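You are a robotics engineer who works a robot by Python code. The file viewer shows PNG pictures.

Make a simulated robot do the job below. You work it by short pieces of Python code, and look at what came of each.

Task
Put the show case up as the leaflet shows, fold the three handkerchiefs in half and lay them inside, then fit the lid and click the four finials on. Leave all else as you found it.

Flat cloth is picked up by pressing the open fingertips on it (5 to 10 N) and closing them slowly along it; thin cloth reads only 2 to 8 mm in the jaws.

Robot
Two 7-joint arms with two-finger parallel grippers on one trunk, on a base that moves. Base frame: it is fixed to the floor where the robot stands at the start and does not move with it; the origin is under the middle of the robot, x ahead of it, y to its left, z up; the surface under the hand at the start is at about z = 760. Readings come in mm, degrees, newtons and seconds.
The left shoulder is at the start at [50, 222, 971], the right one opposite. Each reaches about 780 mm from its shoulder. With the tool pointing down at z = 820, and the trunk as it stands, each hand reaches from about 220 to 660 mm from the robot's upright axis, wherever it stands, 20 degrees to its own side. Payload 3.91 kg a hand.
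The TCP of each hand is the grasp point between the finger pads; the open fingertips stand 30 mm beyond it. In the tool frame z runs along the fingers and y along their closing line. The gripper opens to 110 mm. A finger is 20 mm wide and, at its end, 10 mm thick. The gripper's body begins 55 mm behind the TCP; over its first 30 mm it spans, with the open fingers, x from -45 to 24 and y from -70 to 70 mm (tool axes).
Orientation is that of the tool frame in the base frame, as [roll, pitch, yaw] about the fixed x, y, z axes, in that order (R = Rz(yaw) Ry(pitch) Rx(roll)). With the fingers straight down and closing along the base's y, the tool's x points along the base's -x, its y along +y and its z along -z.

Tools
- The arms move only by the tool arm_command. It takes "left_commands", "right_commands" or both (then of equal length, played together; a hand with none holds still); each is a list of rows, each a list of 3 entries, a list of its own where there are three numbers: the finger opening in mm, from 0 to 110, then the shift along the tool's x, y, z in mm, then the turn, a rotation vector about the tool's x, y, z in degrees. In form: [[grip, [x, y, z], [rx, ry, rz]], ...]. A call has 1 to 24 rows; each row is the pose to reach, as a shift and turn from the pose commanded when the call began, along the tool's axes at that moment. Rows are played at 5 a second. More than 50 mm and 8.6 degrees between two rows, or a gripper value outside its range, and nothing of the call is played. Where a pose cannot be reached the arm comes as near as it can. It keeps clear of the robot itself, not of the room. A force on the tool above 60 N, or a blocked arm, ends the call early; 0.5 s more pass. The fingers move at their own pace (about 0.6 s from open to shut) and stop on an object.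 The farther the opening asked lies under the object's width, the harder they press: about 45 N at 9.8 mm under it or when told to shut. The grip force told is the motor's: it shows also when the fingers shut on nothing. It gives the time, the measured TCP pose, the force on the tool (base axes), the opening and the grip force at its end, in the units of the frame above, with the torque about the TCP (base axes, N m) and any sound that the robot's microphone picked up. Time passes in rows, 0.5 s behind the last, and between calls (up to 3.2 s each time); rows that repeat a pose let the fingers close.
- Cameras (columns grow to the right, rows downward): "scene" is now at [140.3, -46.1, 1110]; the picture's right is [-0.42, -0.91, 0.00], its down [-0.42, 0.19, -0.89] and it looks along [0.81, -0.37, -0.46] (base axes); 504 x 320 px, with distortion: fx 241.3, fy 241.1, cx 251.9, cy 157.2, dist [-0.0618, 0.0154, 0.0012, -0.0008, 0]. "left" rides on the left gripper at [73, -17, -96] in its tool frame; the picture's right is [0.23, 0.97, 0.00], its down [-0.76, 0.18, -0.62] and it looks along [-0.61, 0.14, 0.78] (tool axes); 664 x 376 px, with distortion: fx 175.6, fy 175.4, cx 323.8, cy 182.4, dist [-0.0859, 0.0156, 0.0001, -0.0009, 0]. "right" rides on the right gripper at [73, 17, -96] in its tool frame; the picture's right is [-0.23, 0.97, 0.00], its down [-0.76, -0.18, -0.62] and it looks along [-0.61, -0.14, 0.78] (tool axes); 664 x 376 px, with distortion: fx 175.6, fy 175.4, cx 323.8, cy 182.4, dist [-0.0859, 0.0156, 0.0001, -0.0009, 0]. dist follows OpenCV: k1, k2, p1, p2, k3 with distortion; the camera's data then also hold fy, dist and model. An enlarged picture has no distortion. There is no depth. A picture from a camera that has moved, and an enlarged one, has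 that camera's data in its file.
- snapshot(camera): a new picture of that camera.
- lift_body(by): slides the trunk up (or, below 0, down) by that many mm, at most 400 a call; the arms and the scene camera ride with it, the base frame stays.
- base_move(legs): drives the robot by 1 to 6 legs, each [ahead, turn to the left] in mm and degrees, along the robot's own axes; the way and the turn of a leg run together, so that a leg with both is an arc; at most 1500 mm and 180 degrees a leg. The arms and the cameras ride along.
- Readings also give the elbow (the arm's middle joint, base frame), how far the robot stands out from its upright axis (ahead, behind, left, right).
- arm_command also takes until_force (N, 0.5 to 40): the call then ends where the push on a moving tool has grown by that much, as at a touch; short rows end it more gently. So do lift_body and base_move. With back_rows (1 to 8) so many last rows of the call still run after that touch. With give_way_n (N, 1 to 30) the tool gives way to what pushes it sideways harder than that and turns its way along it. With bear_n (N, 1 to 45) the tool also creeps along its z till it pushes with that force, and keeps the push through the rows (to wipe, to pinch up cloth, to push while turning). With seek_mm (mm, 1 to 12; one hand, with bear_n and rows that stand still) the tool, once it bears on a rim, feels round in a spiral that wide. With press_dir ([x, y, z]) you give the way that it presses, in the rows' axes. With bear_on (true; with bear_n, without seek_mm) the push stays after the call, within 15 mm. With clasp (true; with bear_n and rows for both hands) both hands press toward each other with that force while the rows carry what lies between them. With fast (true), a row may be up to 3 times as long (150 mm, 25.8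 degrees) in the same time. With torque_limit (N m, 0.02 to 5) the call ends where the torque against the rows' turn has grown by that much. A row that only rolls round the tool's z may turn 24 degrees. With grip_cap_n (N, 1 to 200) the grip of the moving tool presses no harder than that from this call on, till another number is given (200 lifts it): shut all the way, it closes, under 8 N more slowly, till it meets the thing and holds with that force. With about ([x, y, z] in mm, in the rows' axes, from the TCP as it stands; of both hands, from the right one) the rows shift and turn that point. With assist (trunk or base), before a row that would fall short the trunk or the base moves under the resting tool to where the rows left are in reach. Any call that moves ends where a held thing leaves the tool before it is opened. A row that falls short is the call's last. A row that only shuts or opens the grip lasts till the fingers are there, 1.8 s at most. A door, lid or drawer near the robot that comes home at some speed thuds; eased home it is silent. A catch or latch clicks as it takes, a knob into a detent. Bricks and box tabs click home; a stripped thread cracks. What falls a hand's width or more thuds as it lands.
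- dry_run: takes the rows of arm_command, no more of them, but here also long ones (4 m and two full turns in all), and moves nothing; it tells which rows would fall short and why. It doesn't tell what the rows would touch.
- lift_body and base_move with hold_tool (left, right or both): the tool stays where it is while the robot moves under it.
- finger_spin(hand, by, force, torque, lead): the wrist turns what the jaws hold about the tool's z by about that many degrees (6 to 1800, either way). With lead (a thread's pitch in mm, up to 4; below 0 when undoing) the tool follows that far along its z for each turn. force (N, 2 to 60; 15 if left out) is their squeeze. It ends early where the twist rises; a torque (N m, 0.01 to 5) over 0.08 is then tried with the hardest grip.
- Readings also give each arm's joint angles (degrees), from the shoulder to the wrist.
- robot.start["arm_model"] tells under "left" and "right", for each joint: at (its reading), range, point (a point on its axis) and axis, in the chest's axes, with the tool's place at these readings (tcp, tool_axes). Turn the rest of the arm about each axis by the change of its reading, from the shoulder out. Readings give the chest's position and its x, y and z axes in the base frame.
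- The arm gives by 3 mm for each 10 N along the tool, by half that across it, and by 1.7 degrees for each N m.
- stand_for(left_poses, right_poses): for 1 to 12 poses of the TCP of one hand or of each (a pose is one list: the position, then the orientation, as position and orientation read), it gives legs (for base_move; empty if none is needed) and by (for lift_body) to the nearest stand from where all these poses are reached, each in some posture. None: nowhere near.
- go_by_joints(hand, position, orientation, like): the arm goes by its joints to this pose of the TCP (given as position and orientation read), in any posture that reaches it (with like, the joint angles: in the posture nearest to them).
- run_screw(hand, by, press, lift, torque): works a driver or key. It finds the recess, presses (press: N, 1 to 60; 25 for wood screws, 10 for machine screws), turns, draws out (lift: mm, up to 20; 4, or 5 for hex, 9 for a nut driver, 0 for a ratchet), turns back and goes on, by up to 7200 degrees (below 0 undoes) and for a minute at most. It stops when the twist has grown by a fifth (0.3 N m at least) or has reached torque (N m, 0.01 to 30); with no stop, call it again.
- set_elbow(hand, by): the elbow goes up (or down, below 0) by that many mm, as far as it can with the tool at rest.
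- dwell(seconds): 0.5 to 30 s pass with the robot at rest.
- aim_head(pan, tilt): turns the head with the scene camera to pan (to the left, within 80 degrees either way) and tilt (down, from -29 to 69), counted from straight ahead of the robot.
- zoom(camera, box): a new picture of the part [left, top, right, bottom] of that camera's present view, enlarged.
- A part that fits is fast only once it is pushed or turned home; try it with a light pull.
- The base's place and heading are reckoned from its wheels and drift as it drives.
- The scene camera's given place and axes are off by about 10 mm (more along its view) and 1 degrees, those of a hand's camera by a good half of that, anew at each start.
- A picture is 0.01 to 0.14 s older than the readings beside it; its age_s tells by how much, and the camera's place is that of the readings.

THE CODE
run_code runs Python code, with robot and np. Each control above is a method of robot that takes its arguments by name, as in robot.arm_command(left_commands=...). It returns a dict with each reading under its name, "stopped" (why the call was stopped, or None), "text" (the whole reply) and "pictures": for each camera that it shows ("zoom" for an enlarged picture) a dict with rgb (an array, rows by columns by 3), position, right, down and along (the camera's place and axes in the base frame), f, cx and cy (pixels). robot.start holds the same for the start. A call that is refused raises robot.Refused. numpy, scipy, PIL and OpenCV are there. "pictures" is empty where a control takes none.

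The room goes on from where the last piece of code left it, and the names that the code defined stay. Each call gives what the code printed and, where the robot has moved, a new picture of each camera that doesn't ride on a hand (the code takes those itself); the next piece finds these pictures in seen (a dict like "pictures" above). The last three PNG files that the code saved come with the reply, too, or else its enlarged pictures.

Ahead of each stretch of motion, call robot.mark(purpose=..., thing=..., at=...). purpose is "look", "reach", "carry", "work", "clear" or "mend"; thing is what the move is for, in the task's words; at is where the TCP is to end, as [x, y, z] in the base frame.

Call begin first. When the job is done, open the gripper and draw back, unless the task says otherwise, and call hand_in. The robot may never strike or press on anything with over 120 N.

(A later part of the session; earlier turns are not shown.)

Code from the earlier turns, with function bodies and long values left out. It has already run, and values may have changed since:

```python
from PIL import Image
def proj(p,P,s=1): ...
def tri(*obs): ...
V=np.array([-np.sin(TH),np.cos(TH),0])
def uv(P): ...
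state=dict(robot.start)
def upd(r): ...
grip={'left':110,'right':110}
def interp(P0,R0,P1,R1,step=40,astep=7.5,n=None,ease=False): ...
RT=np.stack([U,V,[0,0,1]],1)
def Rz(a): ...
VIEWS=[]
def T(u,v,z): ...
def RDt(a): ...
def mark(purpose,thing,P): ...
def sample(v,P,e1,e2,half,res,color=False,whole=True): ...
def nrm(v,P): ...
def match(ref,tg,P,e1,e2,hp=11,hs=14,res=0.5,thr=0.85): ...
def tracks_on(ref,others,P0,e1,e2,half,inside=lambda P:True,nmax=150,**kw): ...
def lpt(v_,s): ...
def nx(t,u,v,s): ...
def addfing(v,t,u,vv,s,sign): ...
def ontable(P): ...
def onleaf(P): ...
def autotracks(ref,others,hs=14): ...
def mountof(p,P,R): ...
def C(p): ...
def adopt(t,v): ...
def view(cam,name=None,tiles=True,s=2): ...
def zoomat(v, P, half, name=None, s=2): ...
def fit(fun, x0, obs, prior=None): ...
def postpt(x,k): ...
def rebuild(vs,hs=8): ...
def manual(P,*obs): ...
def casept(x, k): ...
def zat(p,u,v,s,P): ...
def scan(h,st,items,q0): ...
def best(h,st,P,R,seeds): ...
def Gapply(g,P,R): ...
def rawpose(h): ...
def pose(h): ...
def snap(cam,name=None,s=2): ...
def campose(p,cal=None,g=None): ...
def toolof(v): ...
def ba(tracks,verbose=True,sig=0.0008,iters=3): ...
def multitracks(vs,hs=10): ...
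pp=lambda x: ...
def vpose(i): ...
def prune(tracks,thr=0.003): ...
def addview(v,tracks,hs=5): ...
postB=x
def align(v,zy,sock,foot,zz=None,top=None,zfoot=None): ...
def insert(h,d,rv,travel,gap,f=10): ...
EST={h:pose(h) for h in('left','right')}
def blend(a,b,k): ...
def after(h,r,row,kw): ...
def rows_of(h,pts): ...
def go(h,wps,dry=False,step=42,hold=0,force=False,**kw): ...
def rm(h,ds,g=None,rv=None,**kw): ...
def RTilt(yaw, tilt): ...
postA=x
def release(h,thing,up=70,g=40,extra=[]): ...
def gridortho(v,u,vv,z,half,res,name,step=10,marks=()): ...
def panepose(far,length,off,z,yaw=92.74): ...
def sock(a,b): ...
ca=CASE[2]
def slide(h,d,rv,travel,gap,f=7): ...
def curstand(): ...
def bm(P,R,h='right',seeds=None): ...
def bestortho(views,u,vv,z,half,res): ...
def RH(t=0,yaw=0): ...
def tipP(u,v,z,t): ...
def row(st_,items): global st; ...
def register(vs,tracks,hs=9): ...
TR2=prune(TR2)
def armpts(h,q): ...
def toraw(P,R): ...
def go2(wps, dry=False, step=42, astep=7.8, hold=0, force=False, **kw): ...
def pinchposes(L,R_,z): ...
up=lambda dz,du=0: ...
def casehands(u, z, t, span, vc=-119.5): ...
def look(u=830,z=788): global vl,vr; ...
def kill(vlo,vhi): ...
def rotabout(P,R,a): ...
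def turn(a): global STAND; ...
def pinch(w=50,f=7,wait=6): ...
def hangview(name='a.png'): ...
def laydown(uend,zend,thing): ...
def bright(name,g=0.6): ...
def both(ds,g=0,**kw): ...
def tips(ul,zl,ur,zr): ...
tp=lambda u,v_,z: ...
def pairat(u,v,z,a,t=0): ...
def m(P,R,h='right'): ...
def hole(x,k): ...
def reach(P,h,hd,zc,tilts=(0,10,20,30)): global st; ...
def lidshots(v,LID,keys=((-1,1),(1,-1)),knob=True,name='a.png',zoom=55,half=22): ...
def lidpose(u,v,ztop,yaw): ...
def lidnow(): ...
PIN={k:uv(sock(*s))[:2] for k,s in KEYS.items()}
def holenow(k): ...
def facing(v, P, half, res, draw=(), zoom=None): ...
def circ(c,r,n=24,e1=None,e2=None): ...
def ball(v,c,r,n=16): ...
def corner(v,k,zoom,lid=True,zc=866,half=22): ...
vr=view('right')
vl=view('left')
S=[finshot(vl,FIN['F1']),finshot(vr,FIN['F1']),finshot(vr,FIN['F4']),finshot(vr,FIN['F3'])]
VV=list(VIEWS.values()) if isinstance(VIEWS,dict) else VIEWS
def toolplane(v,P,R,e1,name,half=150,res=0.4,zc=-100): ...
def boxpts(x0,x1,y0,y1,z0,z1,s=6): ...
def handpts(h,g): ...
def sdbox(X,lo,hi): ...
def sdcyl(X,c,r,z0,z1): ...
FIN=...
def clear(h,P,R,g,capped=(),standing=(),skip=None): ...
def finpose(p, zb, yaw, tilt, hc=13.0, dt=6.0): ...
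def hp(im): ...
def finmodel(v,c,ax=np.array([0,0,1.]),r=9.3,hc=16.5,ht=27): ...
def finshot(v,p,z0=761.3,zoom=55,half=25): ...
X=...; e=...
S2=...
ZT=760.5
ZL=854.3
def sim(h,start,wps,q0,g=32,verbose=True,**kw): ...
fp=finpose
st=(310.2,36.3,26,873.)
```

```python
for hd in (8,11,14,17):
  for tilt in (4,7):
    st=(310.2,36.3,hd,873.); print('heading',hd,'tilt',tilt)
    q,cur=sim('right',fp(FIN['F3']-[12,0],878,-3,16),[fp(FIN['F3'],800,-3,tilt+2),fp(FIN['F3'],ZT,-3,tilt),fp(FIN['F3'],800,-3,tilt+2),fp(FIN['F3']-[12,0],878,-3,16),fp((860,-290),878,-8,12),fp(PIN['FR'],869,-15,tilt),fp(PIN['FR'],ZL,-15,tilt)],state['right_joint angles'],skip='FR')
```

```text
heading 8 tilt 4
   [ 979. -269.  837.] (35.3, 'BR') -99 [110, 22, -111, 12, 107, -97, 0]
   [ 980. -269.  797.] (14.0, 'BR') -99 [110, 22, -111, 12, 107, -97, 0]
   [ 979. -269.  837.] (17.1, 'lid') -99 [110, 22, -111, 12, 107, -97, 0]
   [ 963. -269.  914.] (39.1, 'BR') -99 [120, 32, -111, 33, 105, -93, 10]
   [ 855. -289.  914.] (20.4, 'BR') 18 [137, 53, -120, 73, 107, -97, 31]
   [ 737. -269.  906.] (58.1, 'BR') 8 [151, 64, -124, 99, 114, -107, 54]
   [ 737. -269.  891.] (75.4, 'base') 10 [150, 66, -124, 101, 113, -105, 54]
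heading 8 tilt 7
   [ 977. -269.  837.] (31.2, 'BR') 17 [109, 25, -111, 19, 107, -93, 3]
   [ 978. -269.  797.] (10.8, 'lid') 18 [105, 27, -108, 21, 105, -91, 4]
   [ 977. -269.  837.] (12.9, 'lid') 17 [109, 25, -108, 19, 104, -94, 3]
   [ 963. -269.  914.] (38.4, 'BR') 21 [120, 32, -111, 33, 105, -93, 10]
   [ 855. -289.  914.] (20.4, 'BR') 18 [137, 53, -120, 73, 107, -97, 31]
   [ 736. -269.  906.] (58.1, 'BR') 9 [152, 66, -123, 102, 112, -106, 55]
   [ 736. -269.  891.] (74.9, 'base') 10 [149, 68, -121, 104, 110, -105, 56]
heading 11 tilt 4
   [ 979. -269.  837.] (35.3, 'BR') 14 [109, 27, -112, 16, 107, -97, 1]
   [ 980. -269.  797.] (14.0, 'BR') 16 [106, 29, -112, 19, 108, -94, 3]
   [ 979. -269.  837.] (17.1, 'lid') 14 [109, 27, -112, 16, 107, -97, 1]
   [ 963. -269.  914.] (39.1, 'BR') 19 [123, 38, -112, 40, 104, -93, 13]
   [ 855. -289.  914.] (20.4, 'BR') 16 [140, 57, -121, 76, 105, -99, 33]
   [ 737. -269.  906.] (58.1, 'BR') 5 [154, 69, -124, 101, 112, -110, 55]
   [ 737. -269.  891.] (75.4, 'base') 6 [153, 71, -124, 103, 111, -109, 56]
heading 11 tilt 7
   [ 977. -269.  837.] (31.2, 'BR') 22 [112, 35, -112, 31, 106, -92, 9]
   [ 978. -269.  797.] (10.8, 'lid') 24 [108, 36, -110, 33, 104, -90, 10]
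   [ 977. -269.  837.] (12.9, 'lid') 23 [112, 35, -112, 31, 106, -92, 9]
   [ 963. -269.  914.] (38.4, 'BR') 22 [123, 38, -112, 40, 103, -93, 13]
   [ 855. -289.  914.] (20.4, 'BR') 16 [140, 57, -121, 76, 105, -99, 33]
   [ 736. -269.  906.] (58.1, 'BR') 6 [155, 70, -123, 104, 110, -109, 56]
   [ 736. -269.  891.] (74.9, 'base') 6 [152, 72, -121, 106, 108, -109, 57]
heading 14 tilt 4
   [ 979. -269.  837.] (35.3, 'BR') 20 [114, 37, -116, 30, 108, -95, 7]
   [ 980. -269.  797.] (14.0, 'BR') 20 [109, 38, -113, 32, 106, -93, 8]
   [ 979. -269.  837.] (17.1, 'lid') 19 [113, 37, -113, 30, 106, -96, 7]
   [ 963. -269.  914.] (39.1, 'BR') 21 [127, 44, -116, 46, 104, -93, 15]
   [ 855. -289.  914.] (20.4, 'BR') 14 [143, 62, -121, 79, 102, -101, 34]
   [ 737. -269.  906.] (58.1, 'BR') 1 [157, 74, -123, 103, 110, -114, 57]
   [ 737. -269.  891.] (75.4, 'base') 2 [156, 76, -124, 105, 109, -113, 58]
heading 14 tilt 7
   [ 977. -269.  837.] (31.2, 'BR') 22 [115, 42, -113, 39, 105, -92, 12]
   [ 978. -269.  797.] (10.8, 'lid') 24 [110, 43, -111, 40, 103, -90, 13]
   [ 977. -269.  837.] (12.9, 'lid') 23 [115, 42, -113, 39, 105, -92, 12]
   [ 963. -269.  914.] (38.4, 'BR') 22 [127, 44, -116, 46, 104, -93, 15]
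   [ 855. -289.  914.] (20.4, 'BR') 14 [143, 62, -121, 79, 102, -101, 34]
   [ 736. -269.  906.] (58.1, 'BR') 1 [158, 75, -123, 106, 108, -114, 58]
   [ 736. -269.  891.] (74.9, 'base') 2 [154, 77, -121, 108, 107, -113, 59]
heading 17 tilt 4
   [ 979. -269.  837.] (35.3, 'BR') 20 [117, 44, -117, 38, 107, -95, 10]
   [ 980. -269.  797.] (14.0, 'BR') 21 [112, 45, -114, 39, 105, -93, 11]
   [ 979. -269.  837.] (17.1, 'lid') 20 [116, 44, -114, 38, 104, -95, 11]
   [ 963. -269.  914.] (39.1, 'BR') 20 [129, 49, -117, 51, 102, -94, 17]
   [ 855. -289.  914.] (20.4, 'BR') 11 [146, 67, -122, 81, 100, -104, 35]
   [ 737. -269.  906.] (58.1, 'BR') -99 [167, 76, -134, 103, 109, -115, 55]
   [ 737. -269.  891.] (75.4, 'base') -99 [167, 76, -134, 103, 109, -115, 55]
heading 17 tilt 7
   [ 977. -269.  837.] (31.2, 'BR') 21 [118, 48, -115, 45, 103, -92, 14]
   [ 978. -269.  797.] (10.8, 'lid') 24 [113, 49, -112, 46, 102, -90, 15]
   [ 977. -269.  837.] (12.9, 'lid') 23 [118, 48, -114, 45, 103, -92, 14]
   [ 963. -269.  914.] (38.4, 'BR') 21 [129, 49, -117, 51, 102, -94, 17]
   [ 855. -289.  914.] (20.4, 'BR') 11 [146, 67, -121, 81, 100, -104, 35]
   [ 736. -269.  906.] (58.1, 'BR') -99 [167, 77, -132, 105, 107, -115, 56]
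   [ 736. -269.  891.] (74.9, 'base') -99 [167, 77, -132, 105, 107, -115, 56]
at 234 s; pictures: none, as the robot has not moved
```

```python
A3=fp(FIN['F3']-[12,0],878,-3,16); pre=rotabout(*A3,-21.7)
print(uv(pre[0]))
P,R=pose('right'); R=EST['right'][1]; P=np.r_[EST['right'][0][:2],P[2]]
mark('clear','lid',pre[0])
r=go('right',[(P,R,grip['right']),(P+[0,0,0.3],R,44),(P+[0,0,0.6],R,44),(P+[0,0,1],R,44),(P+[0,0,44],R,44,22),(*pre,34,40)])
if r is not None and not r['stopped']:
    G1=fp(FIN['F1'],ZT,45,0,hc=11); mark('reach','finial',G1[0])
    r=go('left',[(*fp(FIN['F1']-[2,3],800,45,0),36,25),(*G1,34,15)])
    vl=view('left','b.png'); Image.fromarray(finshot(vl,FIN['F1'],ZT)[0]).save('a.png')
```

```text
[ 803.5 -488.5  914.1]
t 237.9 stopped: None | sound: None
  right uvz [ 804.2 -488.9  915.2] yaw -24.71 lean [13.96, -6.53] F [-0.8  0.7 -0.3] M [-0.03, 0.04, 0.03] open 34.8 0.1 q [122, 38, -109, 39, 101, -94, 12]
  > stops so far: 1
t 239.4 stopped: None | sound: None
  left uvz [818.1 373.6 795.1] yaw 44.79 lean [-0.07, -0.21] F [-0.7  0.3  2.1] M [-0.1, -0.18, -0.09] open 33.0 0.0 q [125, 68, -114, 87, -78, 98, -107]
  > stops so far: 1
at 239 s; pictures: scene, b.png, a.png
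```

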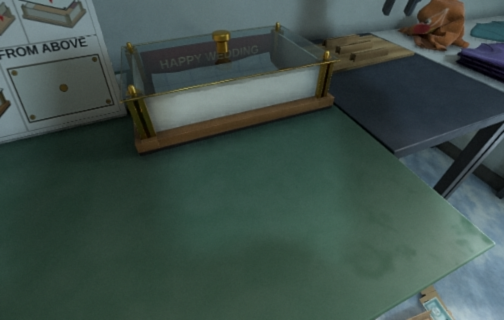

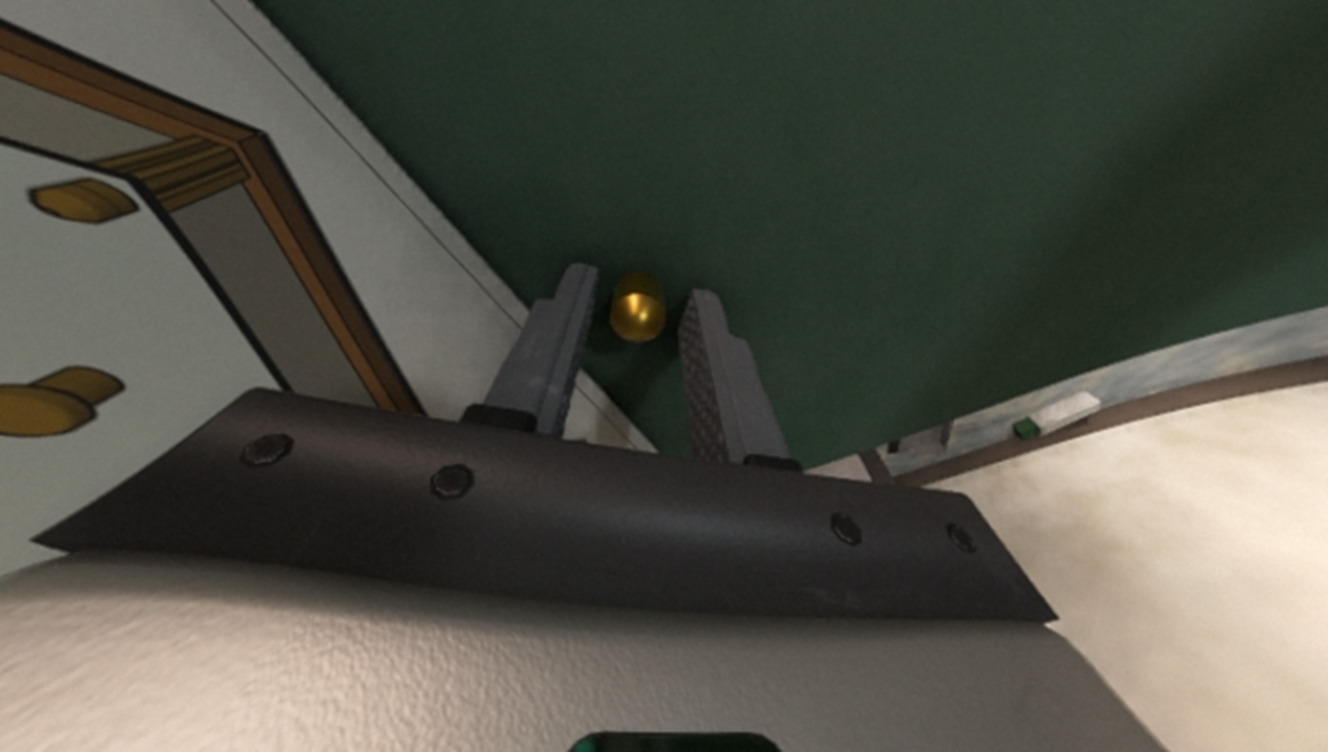

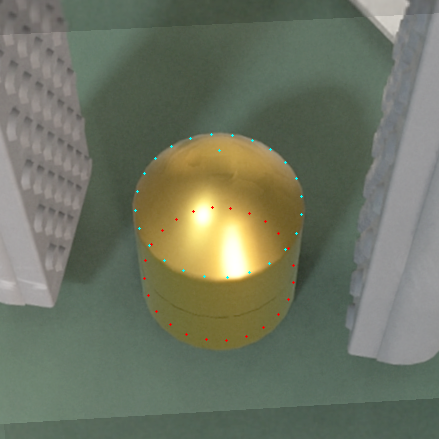

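```python
HELD={}
def grabfin(h,p):
    P0,R0=EST[h]; r=go(h,[(P0,R0,0)],hold=2); Pg,Rg=pose(h)
    c=Rg.T@(T(p[0],p[1],ZT)-Pg); c[1]=0; HELD[h]=[c,Rg.T@np.array([0,0,1.])]; print('foot in tool',c); return r
def finnow(h):
    P,R=pose(h); return P+R@HELD[h][0],R@HELD[h][1]
def heldpose(h,p,zb,yaw,tilt):
    R=RTilt(yaw,tilt); return T(p[0],p[1],zb)-R@HELD[h][0],R
def pinshot(v,k,h=None,zoom=55,zc=872,half=25):
    dr=[(ball(v,T(*PIN[k],860),4),(0,255,0)),(circ(T(*PIN[k],ZL),9),(0,255,0))]
    if h: dr+=finmodel(v,*finnow(h),r=9.5,hc=17.5,ht=27.5)
    return facing(v,T(*PIN[k],zc),half,0.08,dr,zoom)
r=grabfin('left',FIN['F1'])
if 16<state['left_opening']<21:
    tgt=heldpose('left',PIN['FL'],871,45,0); mark('carry','finial',tgt[0]-[0,0,17])
    r=go('left',[(*heldpose('left',FIN['F1']-[4,4],790,45,0),0,15),(*heldpose('left',(775,230),875,45,0),0,42),(*heldpose('left',PIN['FL']+[2,25],880,45,0),0,42),(*tgt,0,14)],hold=1)
    vl=view('left','b.png'); vs=view('scene'); print(uv(finnow('left')[0]))
    Q1=pinshot(vl,'FL','left'); Q2=pinshot(vs,'FL','left',42); Image.fromarray(np.hstack([Q1[0],Q2[0]])).save('a.png')
```

```text
t 240.4 stopped: None | sound: None
  left uvz [818.1 373.6 795.3] yaw 44.79 lean [-0.07, -0.21] F [-0.5  0.1  2.4] M [-0.11, -0.26, -0.12] open 17.2 44.8 q [125, 68, -114, 87, -78, 98, -107]
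  > left_mean force: [-0.5, 0.37, 2.28]
  > right_mean force: [-0.83, 0.59, -0.3]
  > stops so far: 1
foot in tool [-0.4  0.  34.8]
t 243.8 stopped: None | sound: None
  left uvz [743.2  28.5 905.2] yaw 44.79 lean [0.14, 0.28] F [-0.6  0.2  0. ] M [-0.18, -0.25, 0.1] open 17.2 44.6 q [130, 21, -103, 84, -54, 96, -64]
  > stops so far: 1
[743.6  29.  870.4]
at 244 s; pictures: scene, b.png, a.png
```

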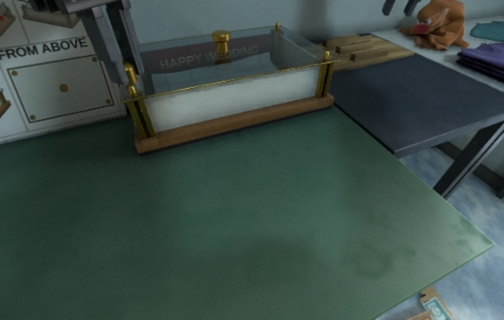

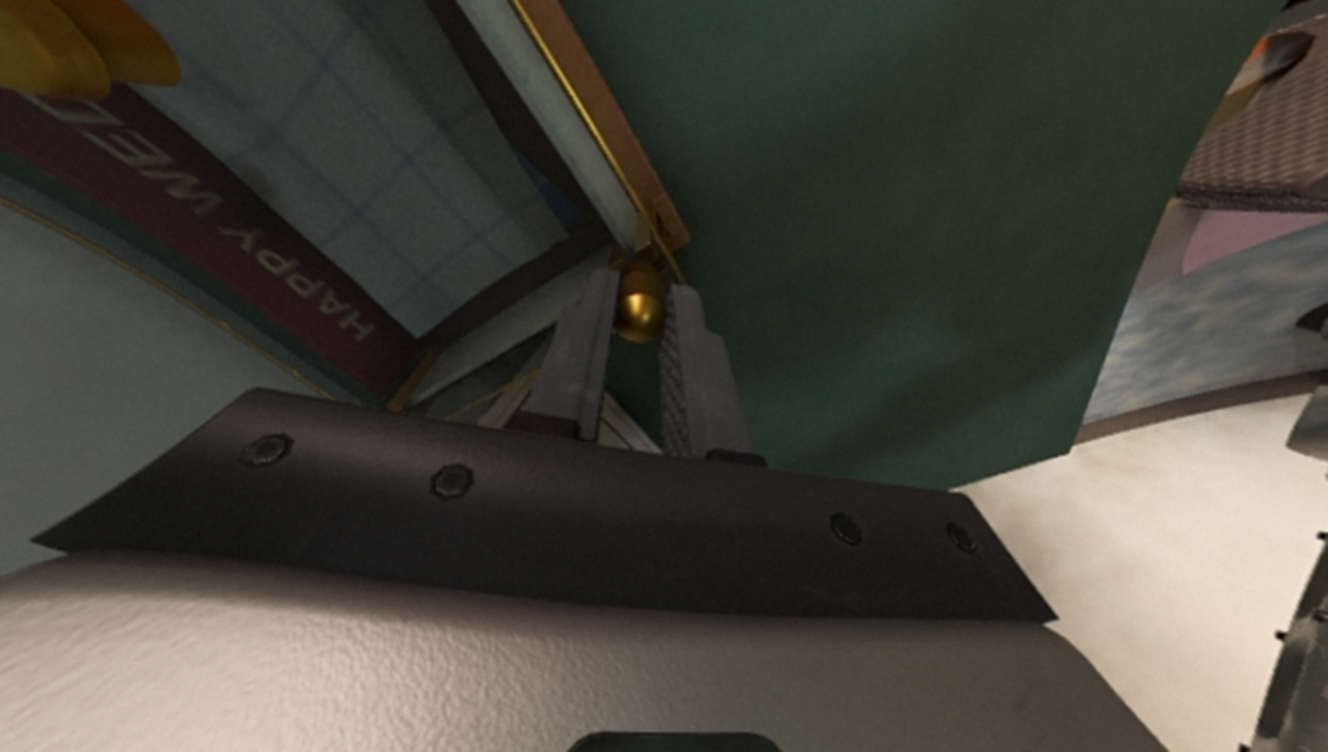

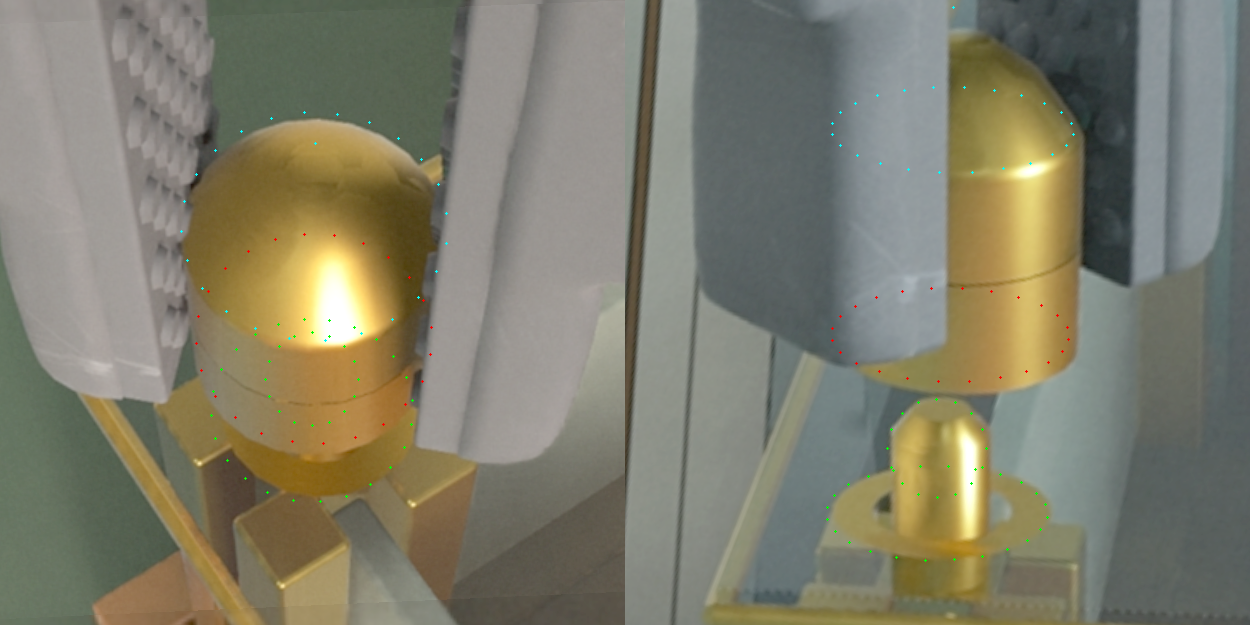

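```python
def pressfin(h,d,f=30,travel=16.5):
    zs=[2.5,5]+list(np.arange(8,travel+f*0.55,3)); k=[0.7]+[1]*(len(zs)-1)
    mark('work','finial',pose(h)[0]+T(d[0],d[1],-travel))
    r=rm(h,[(d[0]*a,d[1]*a,-z) for a,z in zip(k,zs)],until_force=f)
    print('foot',uv(finnow(h)[0]),'cmd z',EST[h][0][2]); return r
r=pressfin('left',(1.4,1.7))
vl=view('left'); vs=view('scene')
Q1=pinshot(vl,'FL','left',zc=866); Q2=pinshot(vs,'FL','left',42,zc=866); Image.fromarray(np.hstack([Q1[0],Q2[0]])).save('a.png')
```

```text
t 246.4 stopped: None | sound: None
  left uvz [743.9  30.5 887. ] yaw 44.99 lean [0.78, -0.21] F [-1.4 -0.3 27.9] M [-0.02, -0.24, -0.01] open 17.4 44.9 q [129, 23, -105, 87, -55, 93, -63]
  > heard: snap
  > stops so far: 1
foot [744.7  30.7 852.2] cmd z 873.5899626089246
at 246 s; pictures: scene, a.png
```

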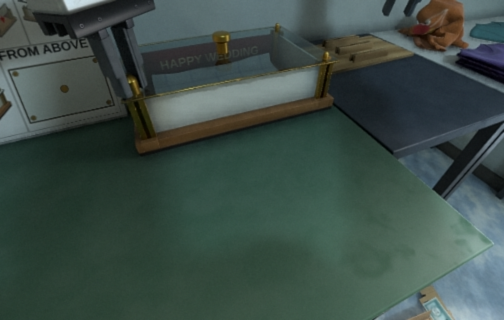

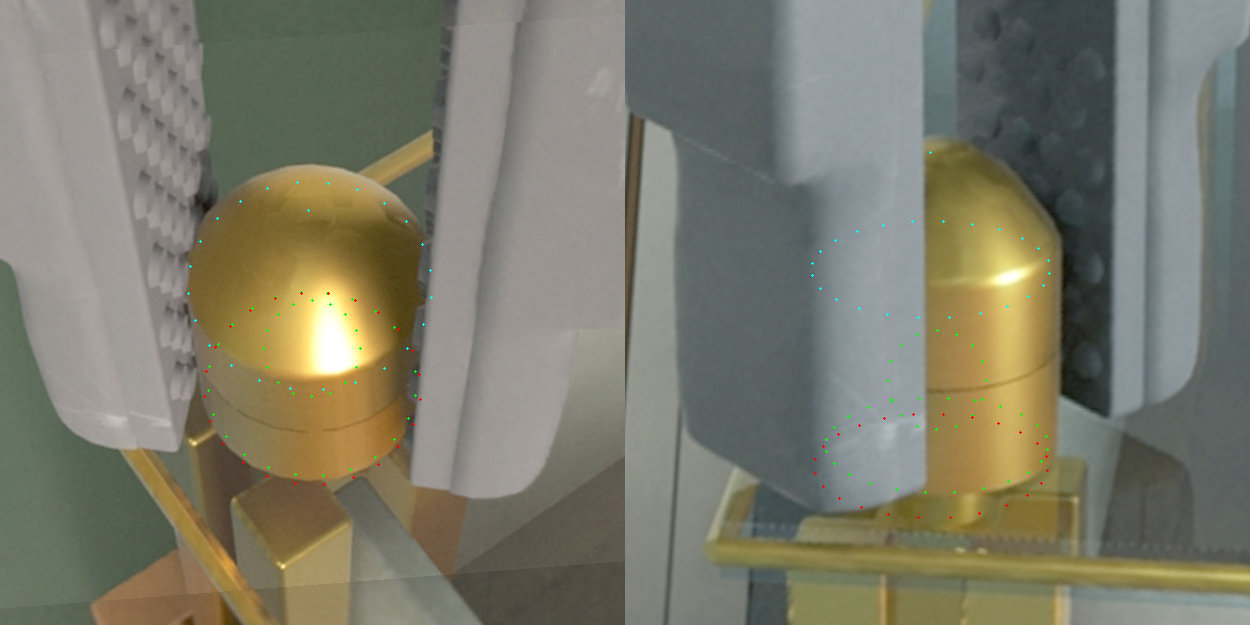

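```python
def tug(h,extra=3.5):
    dz=pose(h)[0][2]-EST[h][0][2]+0.8
    mark('work','finial',pose(h)[0]+[0,0,1.5])
    return rm(h,[(0,0,dz*0.55),(0,0,dz),(0,0,dz+extra),(0,0,dz+extra),(0,0,dz+extra)])
z0=pose('left')[0][2]
r=tug('left'); print(pose('left')[0][2]-z0, EST['left'][0][2])
vs=view('scene'); Q3=pinshot(vs,'FL','left',42,zc=866); Q4=facing(vs,T(*PIN['FL'],800),25,0.08,[(circ(T(*PIN['FL'],785.15),14),(255,0,0))],42)
Image.fromarray(np.hstack([Q2[0],Q3[0]])).save('a.png')
```

```text
t 247.5 stopped: None | sound: None
  left uvz [744.9  30.7 890.1] yaw 44.79 lean [0.14, 0.14] F [-1.3 -1.2 -3.1] M [-0.36, -0.32, -0.18] open 17.2 45.0 q [129, 22, -104, 86, -55, 94, -64]
  > left_mean force: [-1.57, -0.91, -2.93]
  > right_mean force: [-0.6, 0.62, -2.34]
  > stops so far: 1
3.1000000000000227 890.88
at 248 s; pictures: scene, a.png
```

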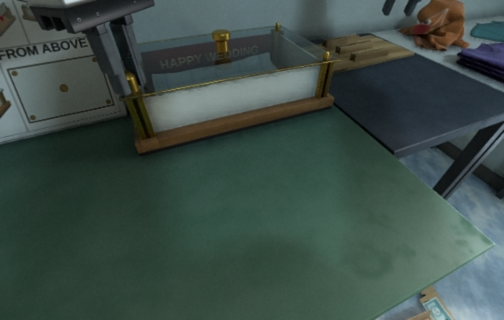

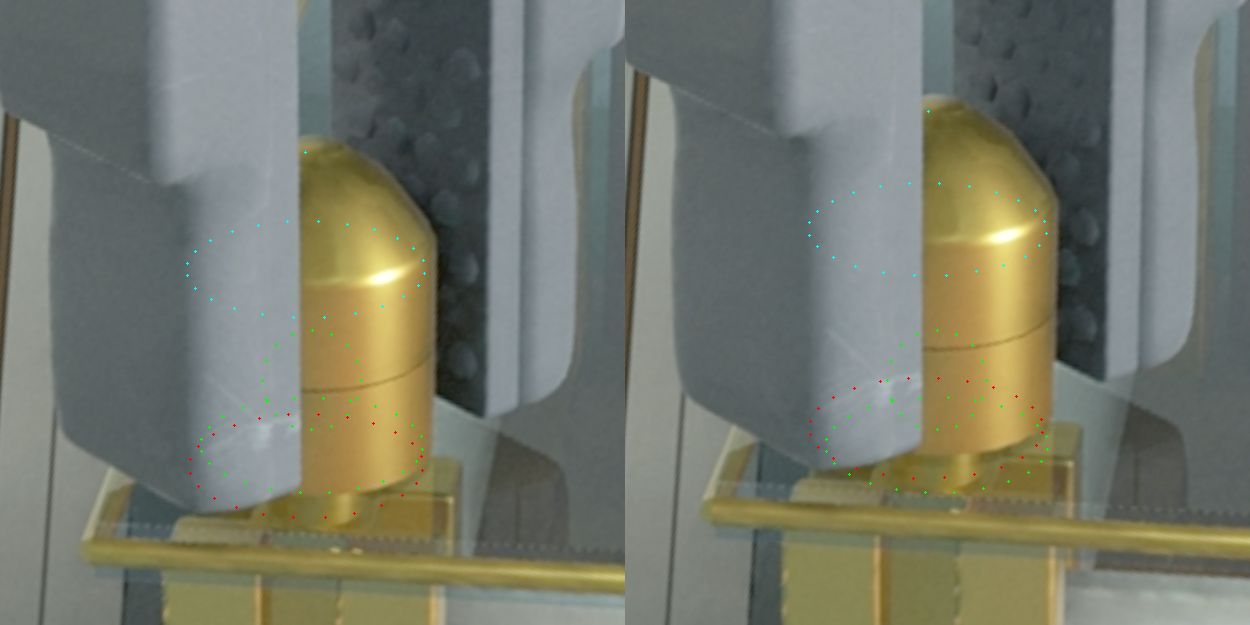

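```python
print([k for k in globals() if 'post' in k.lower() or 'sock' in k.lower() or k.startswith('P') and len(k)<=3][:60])
Qa=facing(VIEWS[13],T(*PIN['BL'],778),28,0.1,[(list(T(*PIN['BL'],z)+RT@Rz(ca)@np.array([a*12,b*12,0.]) for z in (785.15,775,765) for a in(1,-1) for b in (1,-1)),(255,0,0))])
Qb=facing(VIEWS[20],T(*PIN['BR'],778),28,0.1,[(list(T(*PIN['BR'],z)+RT@Rz(ca)@np.array([a*12,b*12,0.]) for z in (785.15,775,765) for a in(1,-1) for b in (1,-1)),(255,0,0))])
Image.fromarray(np.hstack([Qa[0],Qb[0]])).save('a.png'); bright('a.png',0.7)
# leaflet's final drawing, flattened
e2=-(RT@np.array([0.5,0,0.866])); 
ims=[sample(v,T(895,270,835),-V,e2,85,0.2,True,False) for v in (VIEWS[93],VIEWS[77],VIEWS[2])]
Image.fromarray(np.hstack(ims[:2])).save('b.png'); bright('b.png',0.8)
print([(v['id'],v['cam']) for v in VV if 90<v['id']<100])
```

```text
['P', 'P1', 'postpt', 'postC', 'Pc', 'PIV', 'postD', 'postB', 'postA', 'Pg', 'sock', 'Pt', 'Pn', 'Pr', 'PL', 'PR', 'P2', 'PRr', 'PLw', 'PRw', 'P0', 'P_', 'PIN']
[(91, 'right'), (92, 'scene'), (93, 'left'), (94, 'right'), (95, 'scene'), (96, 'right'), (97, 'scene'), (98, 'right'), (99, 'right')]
at 248 s; pictures: a.png, b.png
```

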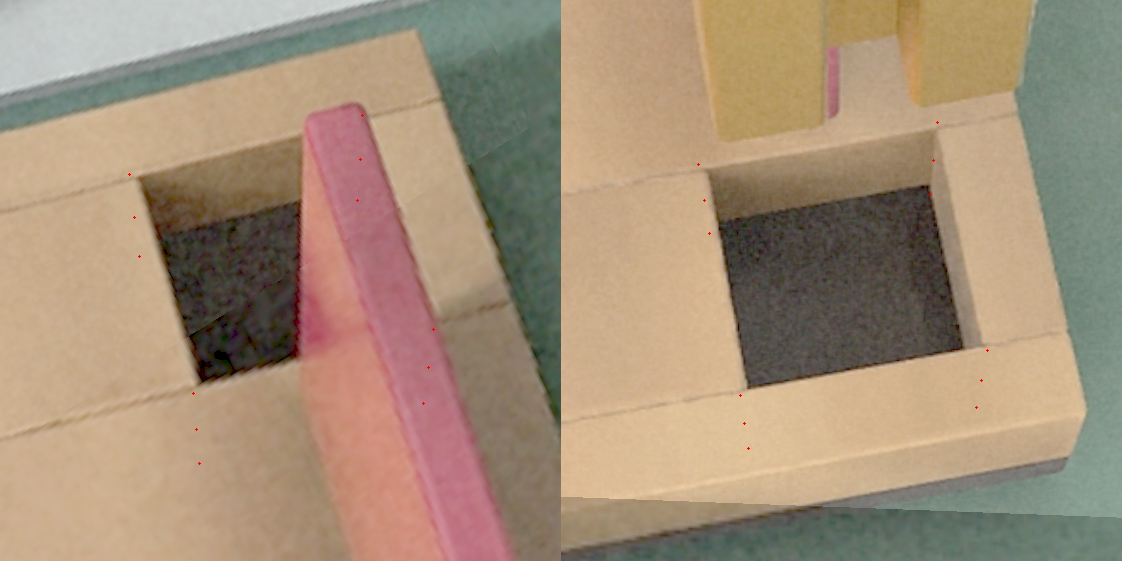

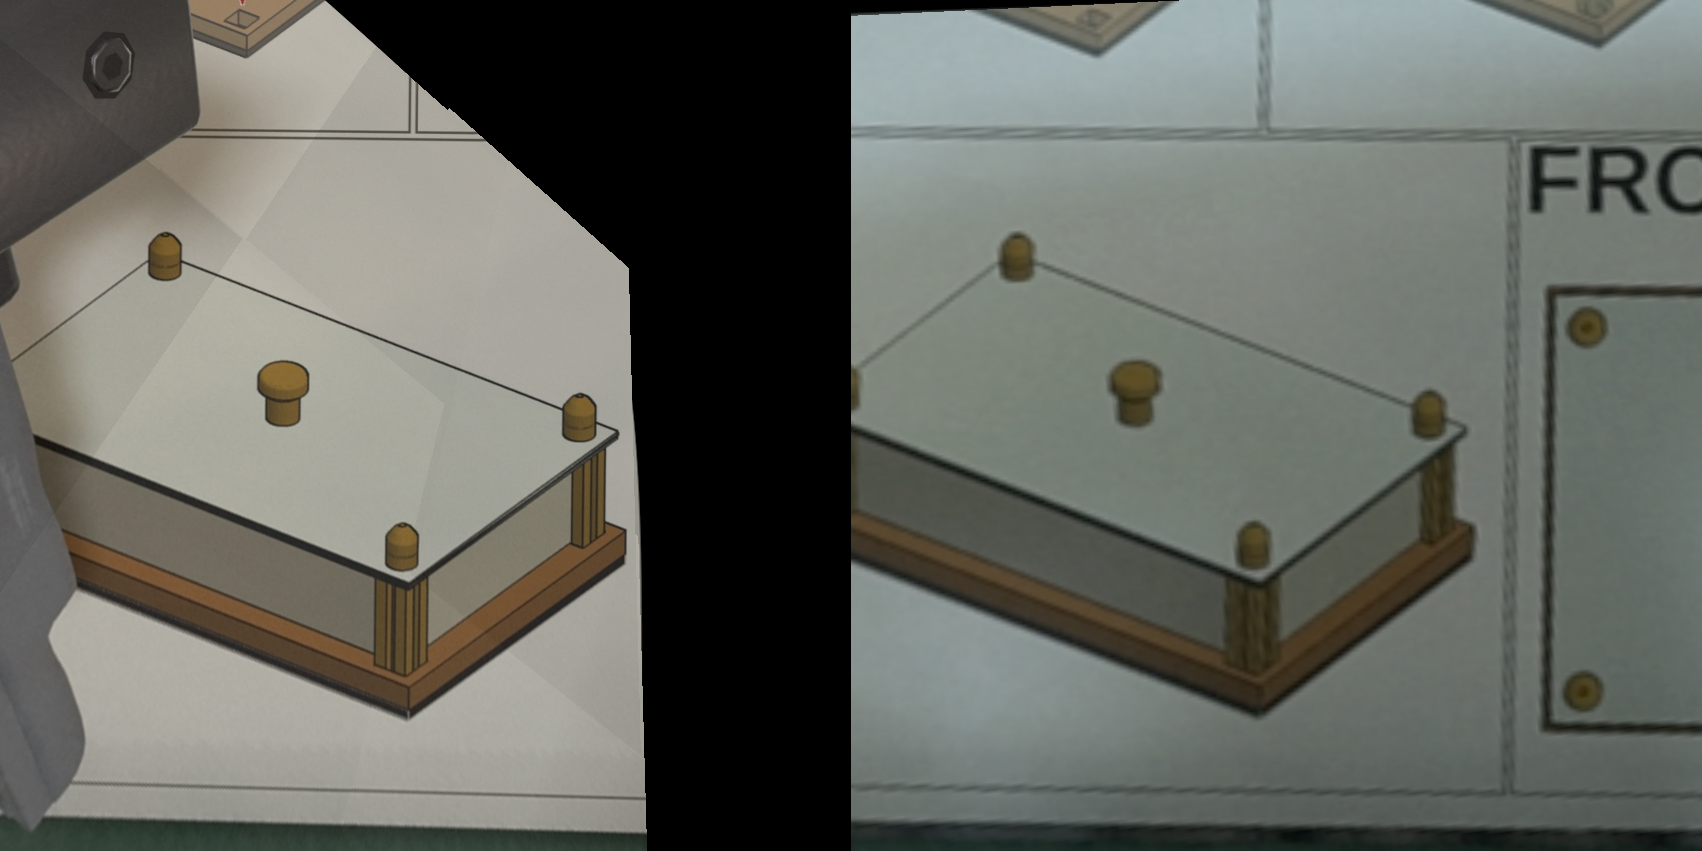

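```python
print(postA,postB)
def letgo(h,zseat,extra,g=32,up=32):
    P,R=EST[h]; P=np.r_[P[:2],zseat-1.2]
    mark('clear','finial',extra[-1][0])
    return go(h,[(P,R,0),(P+[0,0,0.1],R,0),(P+[0,0,0.3],R,g),(P+[0,0,0.8],R,g),(P+[0,0,1.2],R,g),(P+[0,0,up+1],R,g,17)]+extra)
r=letgo('left',z0,[(T(600,230,925),RDt(45),32,42)])
vs=view('scene'); Q3=pinshot(vs,'FL',None,42,zc=866); Image.fromarray(Q3[0]).save('a.png')
```

```text
[792.  148.6  96.5  21.8 761.3 840.3] [741.1  87.8  61.7  21.8 761.3 840.3]
t 250.8 stopped: None | sound: None
  left uvz [599.3 229.9 925.3] yaw 44.79 lean [0.35, 0.07] F [ 0.7 -0.7  1. ] M [-0.11, -0.43, -0.13] open 32.2 0.1 q [149, 64, -99, 124, -43, 111, -58]
  > stops so far: 1
at 251 s; pictures: scene, a.png
```

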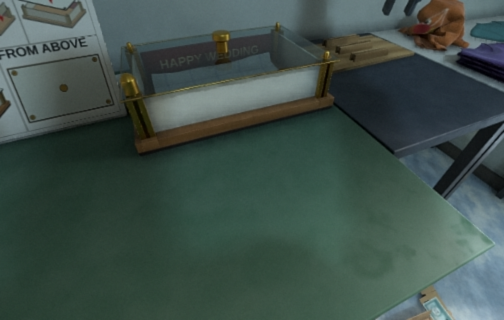

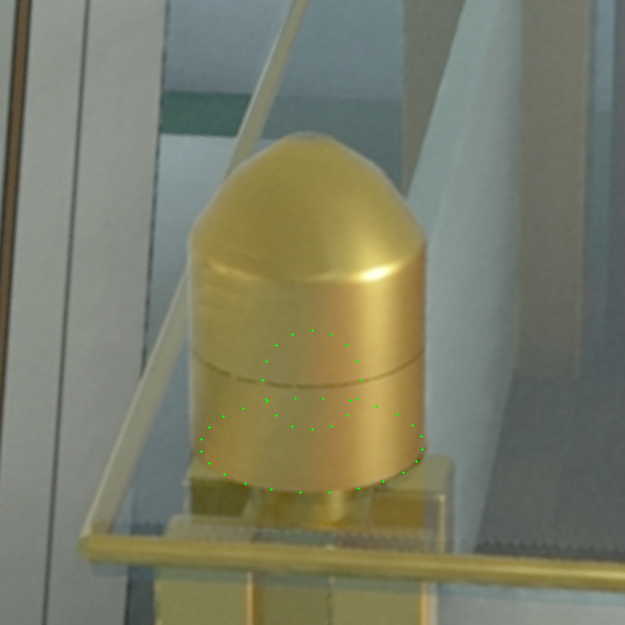

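```python
mark('reach','finial',fp(FIN['F3'],ZT,-3,5)[0])
turn(21.7)
r=upd(robot.aim_head(pan=-33,tilt=36))
vs=view('scene','a.png'); vr=view('right','b.png'); vl=view('left')
register([vs,vl,vr],TR2); print(uv(pose('right')[0]),curstand())
```

```text
t 252.5 stopped: None | sound: None
  left uvz [504.7 325.1 925. ] yaw 67.39 lean [-0.04, -0.09] F [0.3 0.2 0.8] M [-0.23, -0.16, -0.04] open 32.2 0.1 q [149, 64, -99, 123, -43, 111, -58]
  right uvz [ 965.5 -262.7  915.4] yaw -2.41 lean [15.39, -0.85] F [0.6 0.  0.1] M [0.09, 0.25, 0.15] open 34.8 0.0 q [122, 38, -109, 39, 101, -94, 13]
  > stops so far: 1
[310.2  36.3  11.5 873.7]
register 84 G [ 0.  -1.2] 0.12 med res 0.19
[ 966.4 -264.3  915.4] (np.float64(310.72731609826616), np.float64(33.75125687079085), np.float64(11.557895264420548), np.float64(873.7))
at 254 s; pictures: scene, a.png, b.png
```

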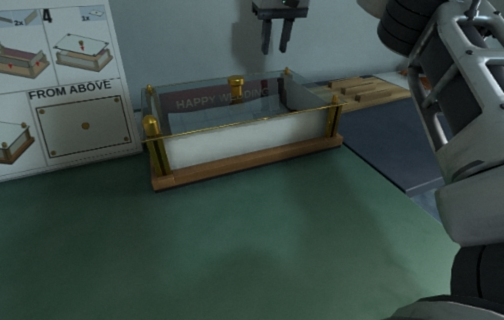

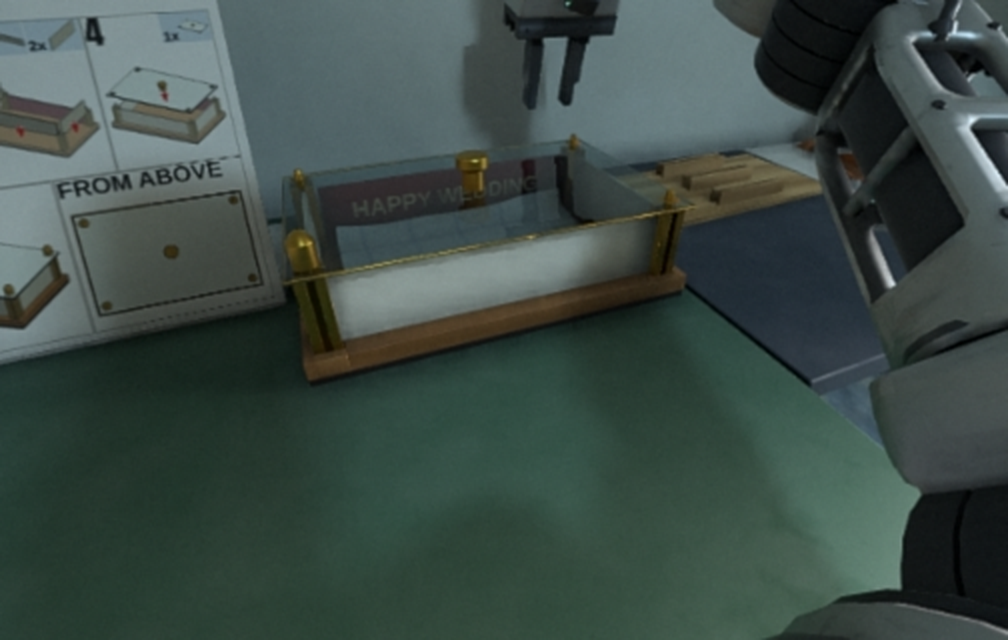

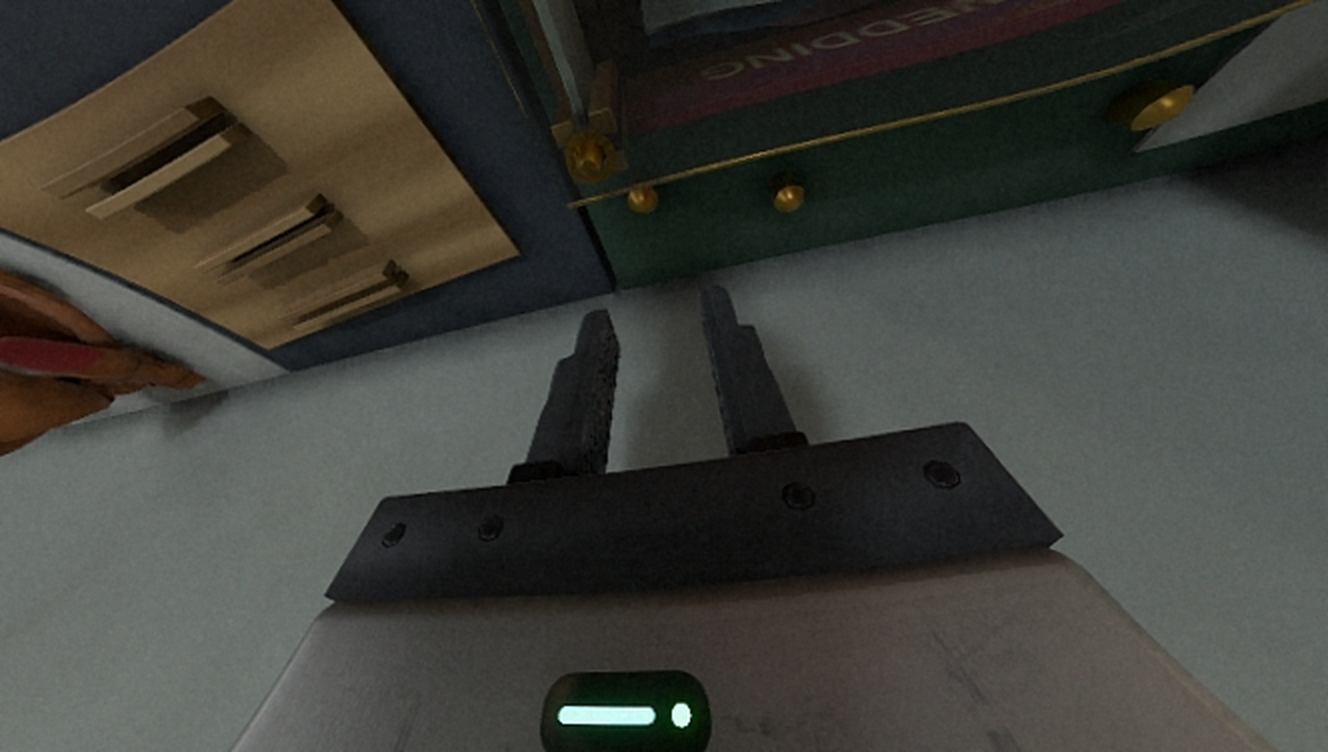

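```python
def finshot(v,p,z0=ZT,zoom=55,half=20):
    c=T(p[0],p[1],z0); return facing(v,c+[0,0,13],half,0.091,finmodel(v,c,r=9.5,hc=17.5,ht=27.5),zoom)
def pin2(v,k,zoom):
    return facing(v,T(*PIN[k],860),20,0.091,[(ball(v,T(*PIN[k],860),4),(0,255,0)),(circ(T(*PIN[k],ZL),9),(0,255,0))],zoom)
S=[finshot(vr,FIN['F3']),finshot(vr,FIN['F4']),finshot(vr,FIN['F2']),pin2(vr,'BR',55),pin2(vs,'BR',42),pin2(vs,'FR',42)]
Image.fromarray(np.vstack([np.hstack([s[0] for s in S[:3]]),np.hstack([s[0] for s in S[3:]])])).save('a.png')
print(uv(campose(vr)[0]),uv(campose(vs)[0]))
```

```text
[ 870.6 -246.   983.7] [ 427.5    9.4 1018.5]
at 254 s; pictures: a.png
```

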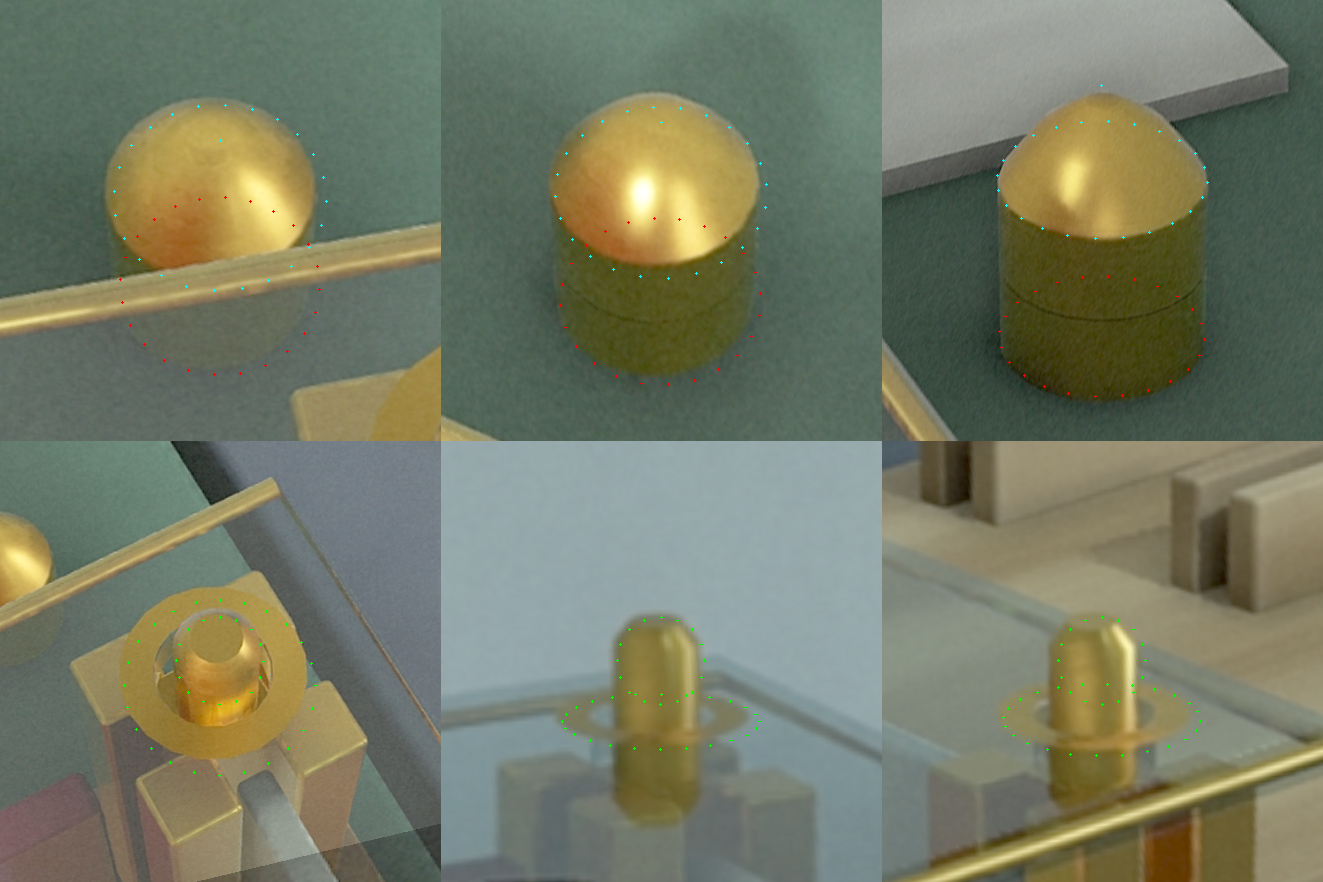

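```python
FIN['F3']=np.array([982.3,-268.7]); FIN['F4']=np.array([1006.6,-179.4])
G3=fp(FIN['F3'],ZT,-3,5,hc=12)
mark('reach','finial',G3[0])
st=curstand(); wps=[(*fp(FIN['F3'],820,-3,8),33,24),(*fp(FIN['F3'],785,-3,5),33,18),(*G3,33,12)]
sim('right',EST['right'],wps,state['right_joint angles'])
r=go('right',wps)
vr=view('right','b.png'); Image.fromarray(finshot(vr,FIN['F3'])[0]).save('a.png')
```

```text
[ 979. -269.  857.] (32.1, 'lid') 19 [113, 31, -115, 23, 109, -96, 5]
   [ 980. -269.  822.] (25.2, 'lid') 18 [109, 29, -115, 20, 110, -95, 3]
   [ 980. -269.  796.] (12.3, 'BR') 21 [107, 33, -112, 28, 107, -92, 7]
t 255.8 stopped: None | sound: None
  right uvz [ 980.  -269.1  795.9] yaw -3.08 lean [5.09, -0.17] F [-1.4 -1.4  0.9] M [0.24, -0.07, 0.13] open 34.8 0.1 q [106, 34, -106, 28, 101, -93, 8]
  > stops so far: 1
at 256 s; pictures: scene, b.png, a.png
```

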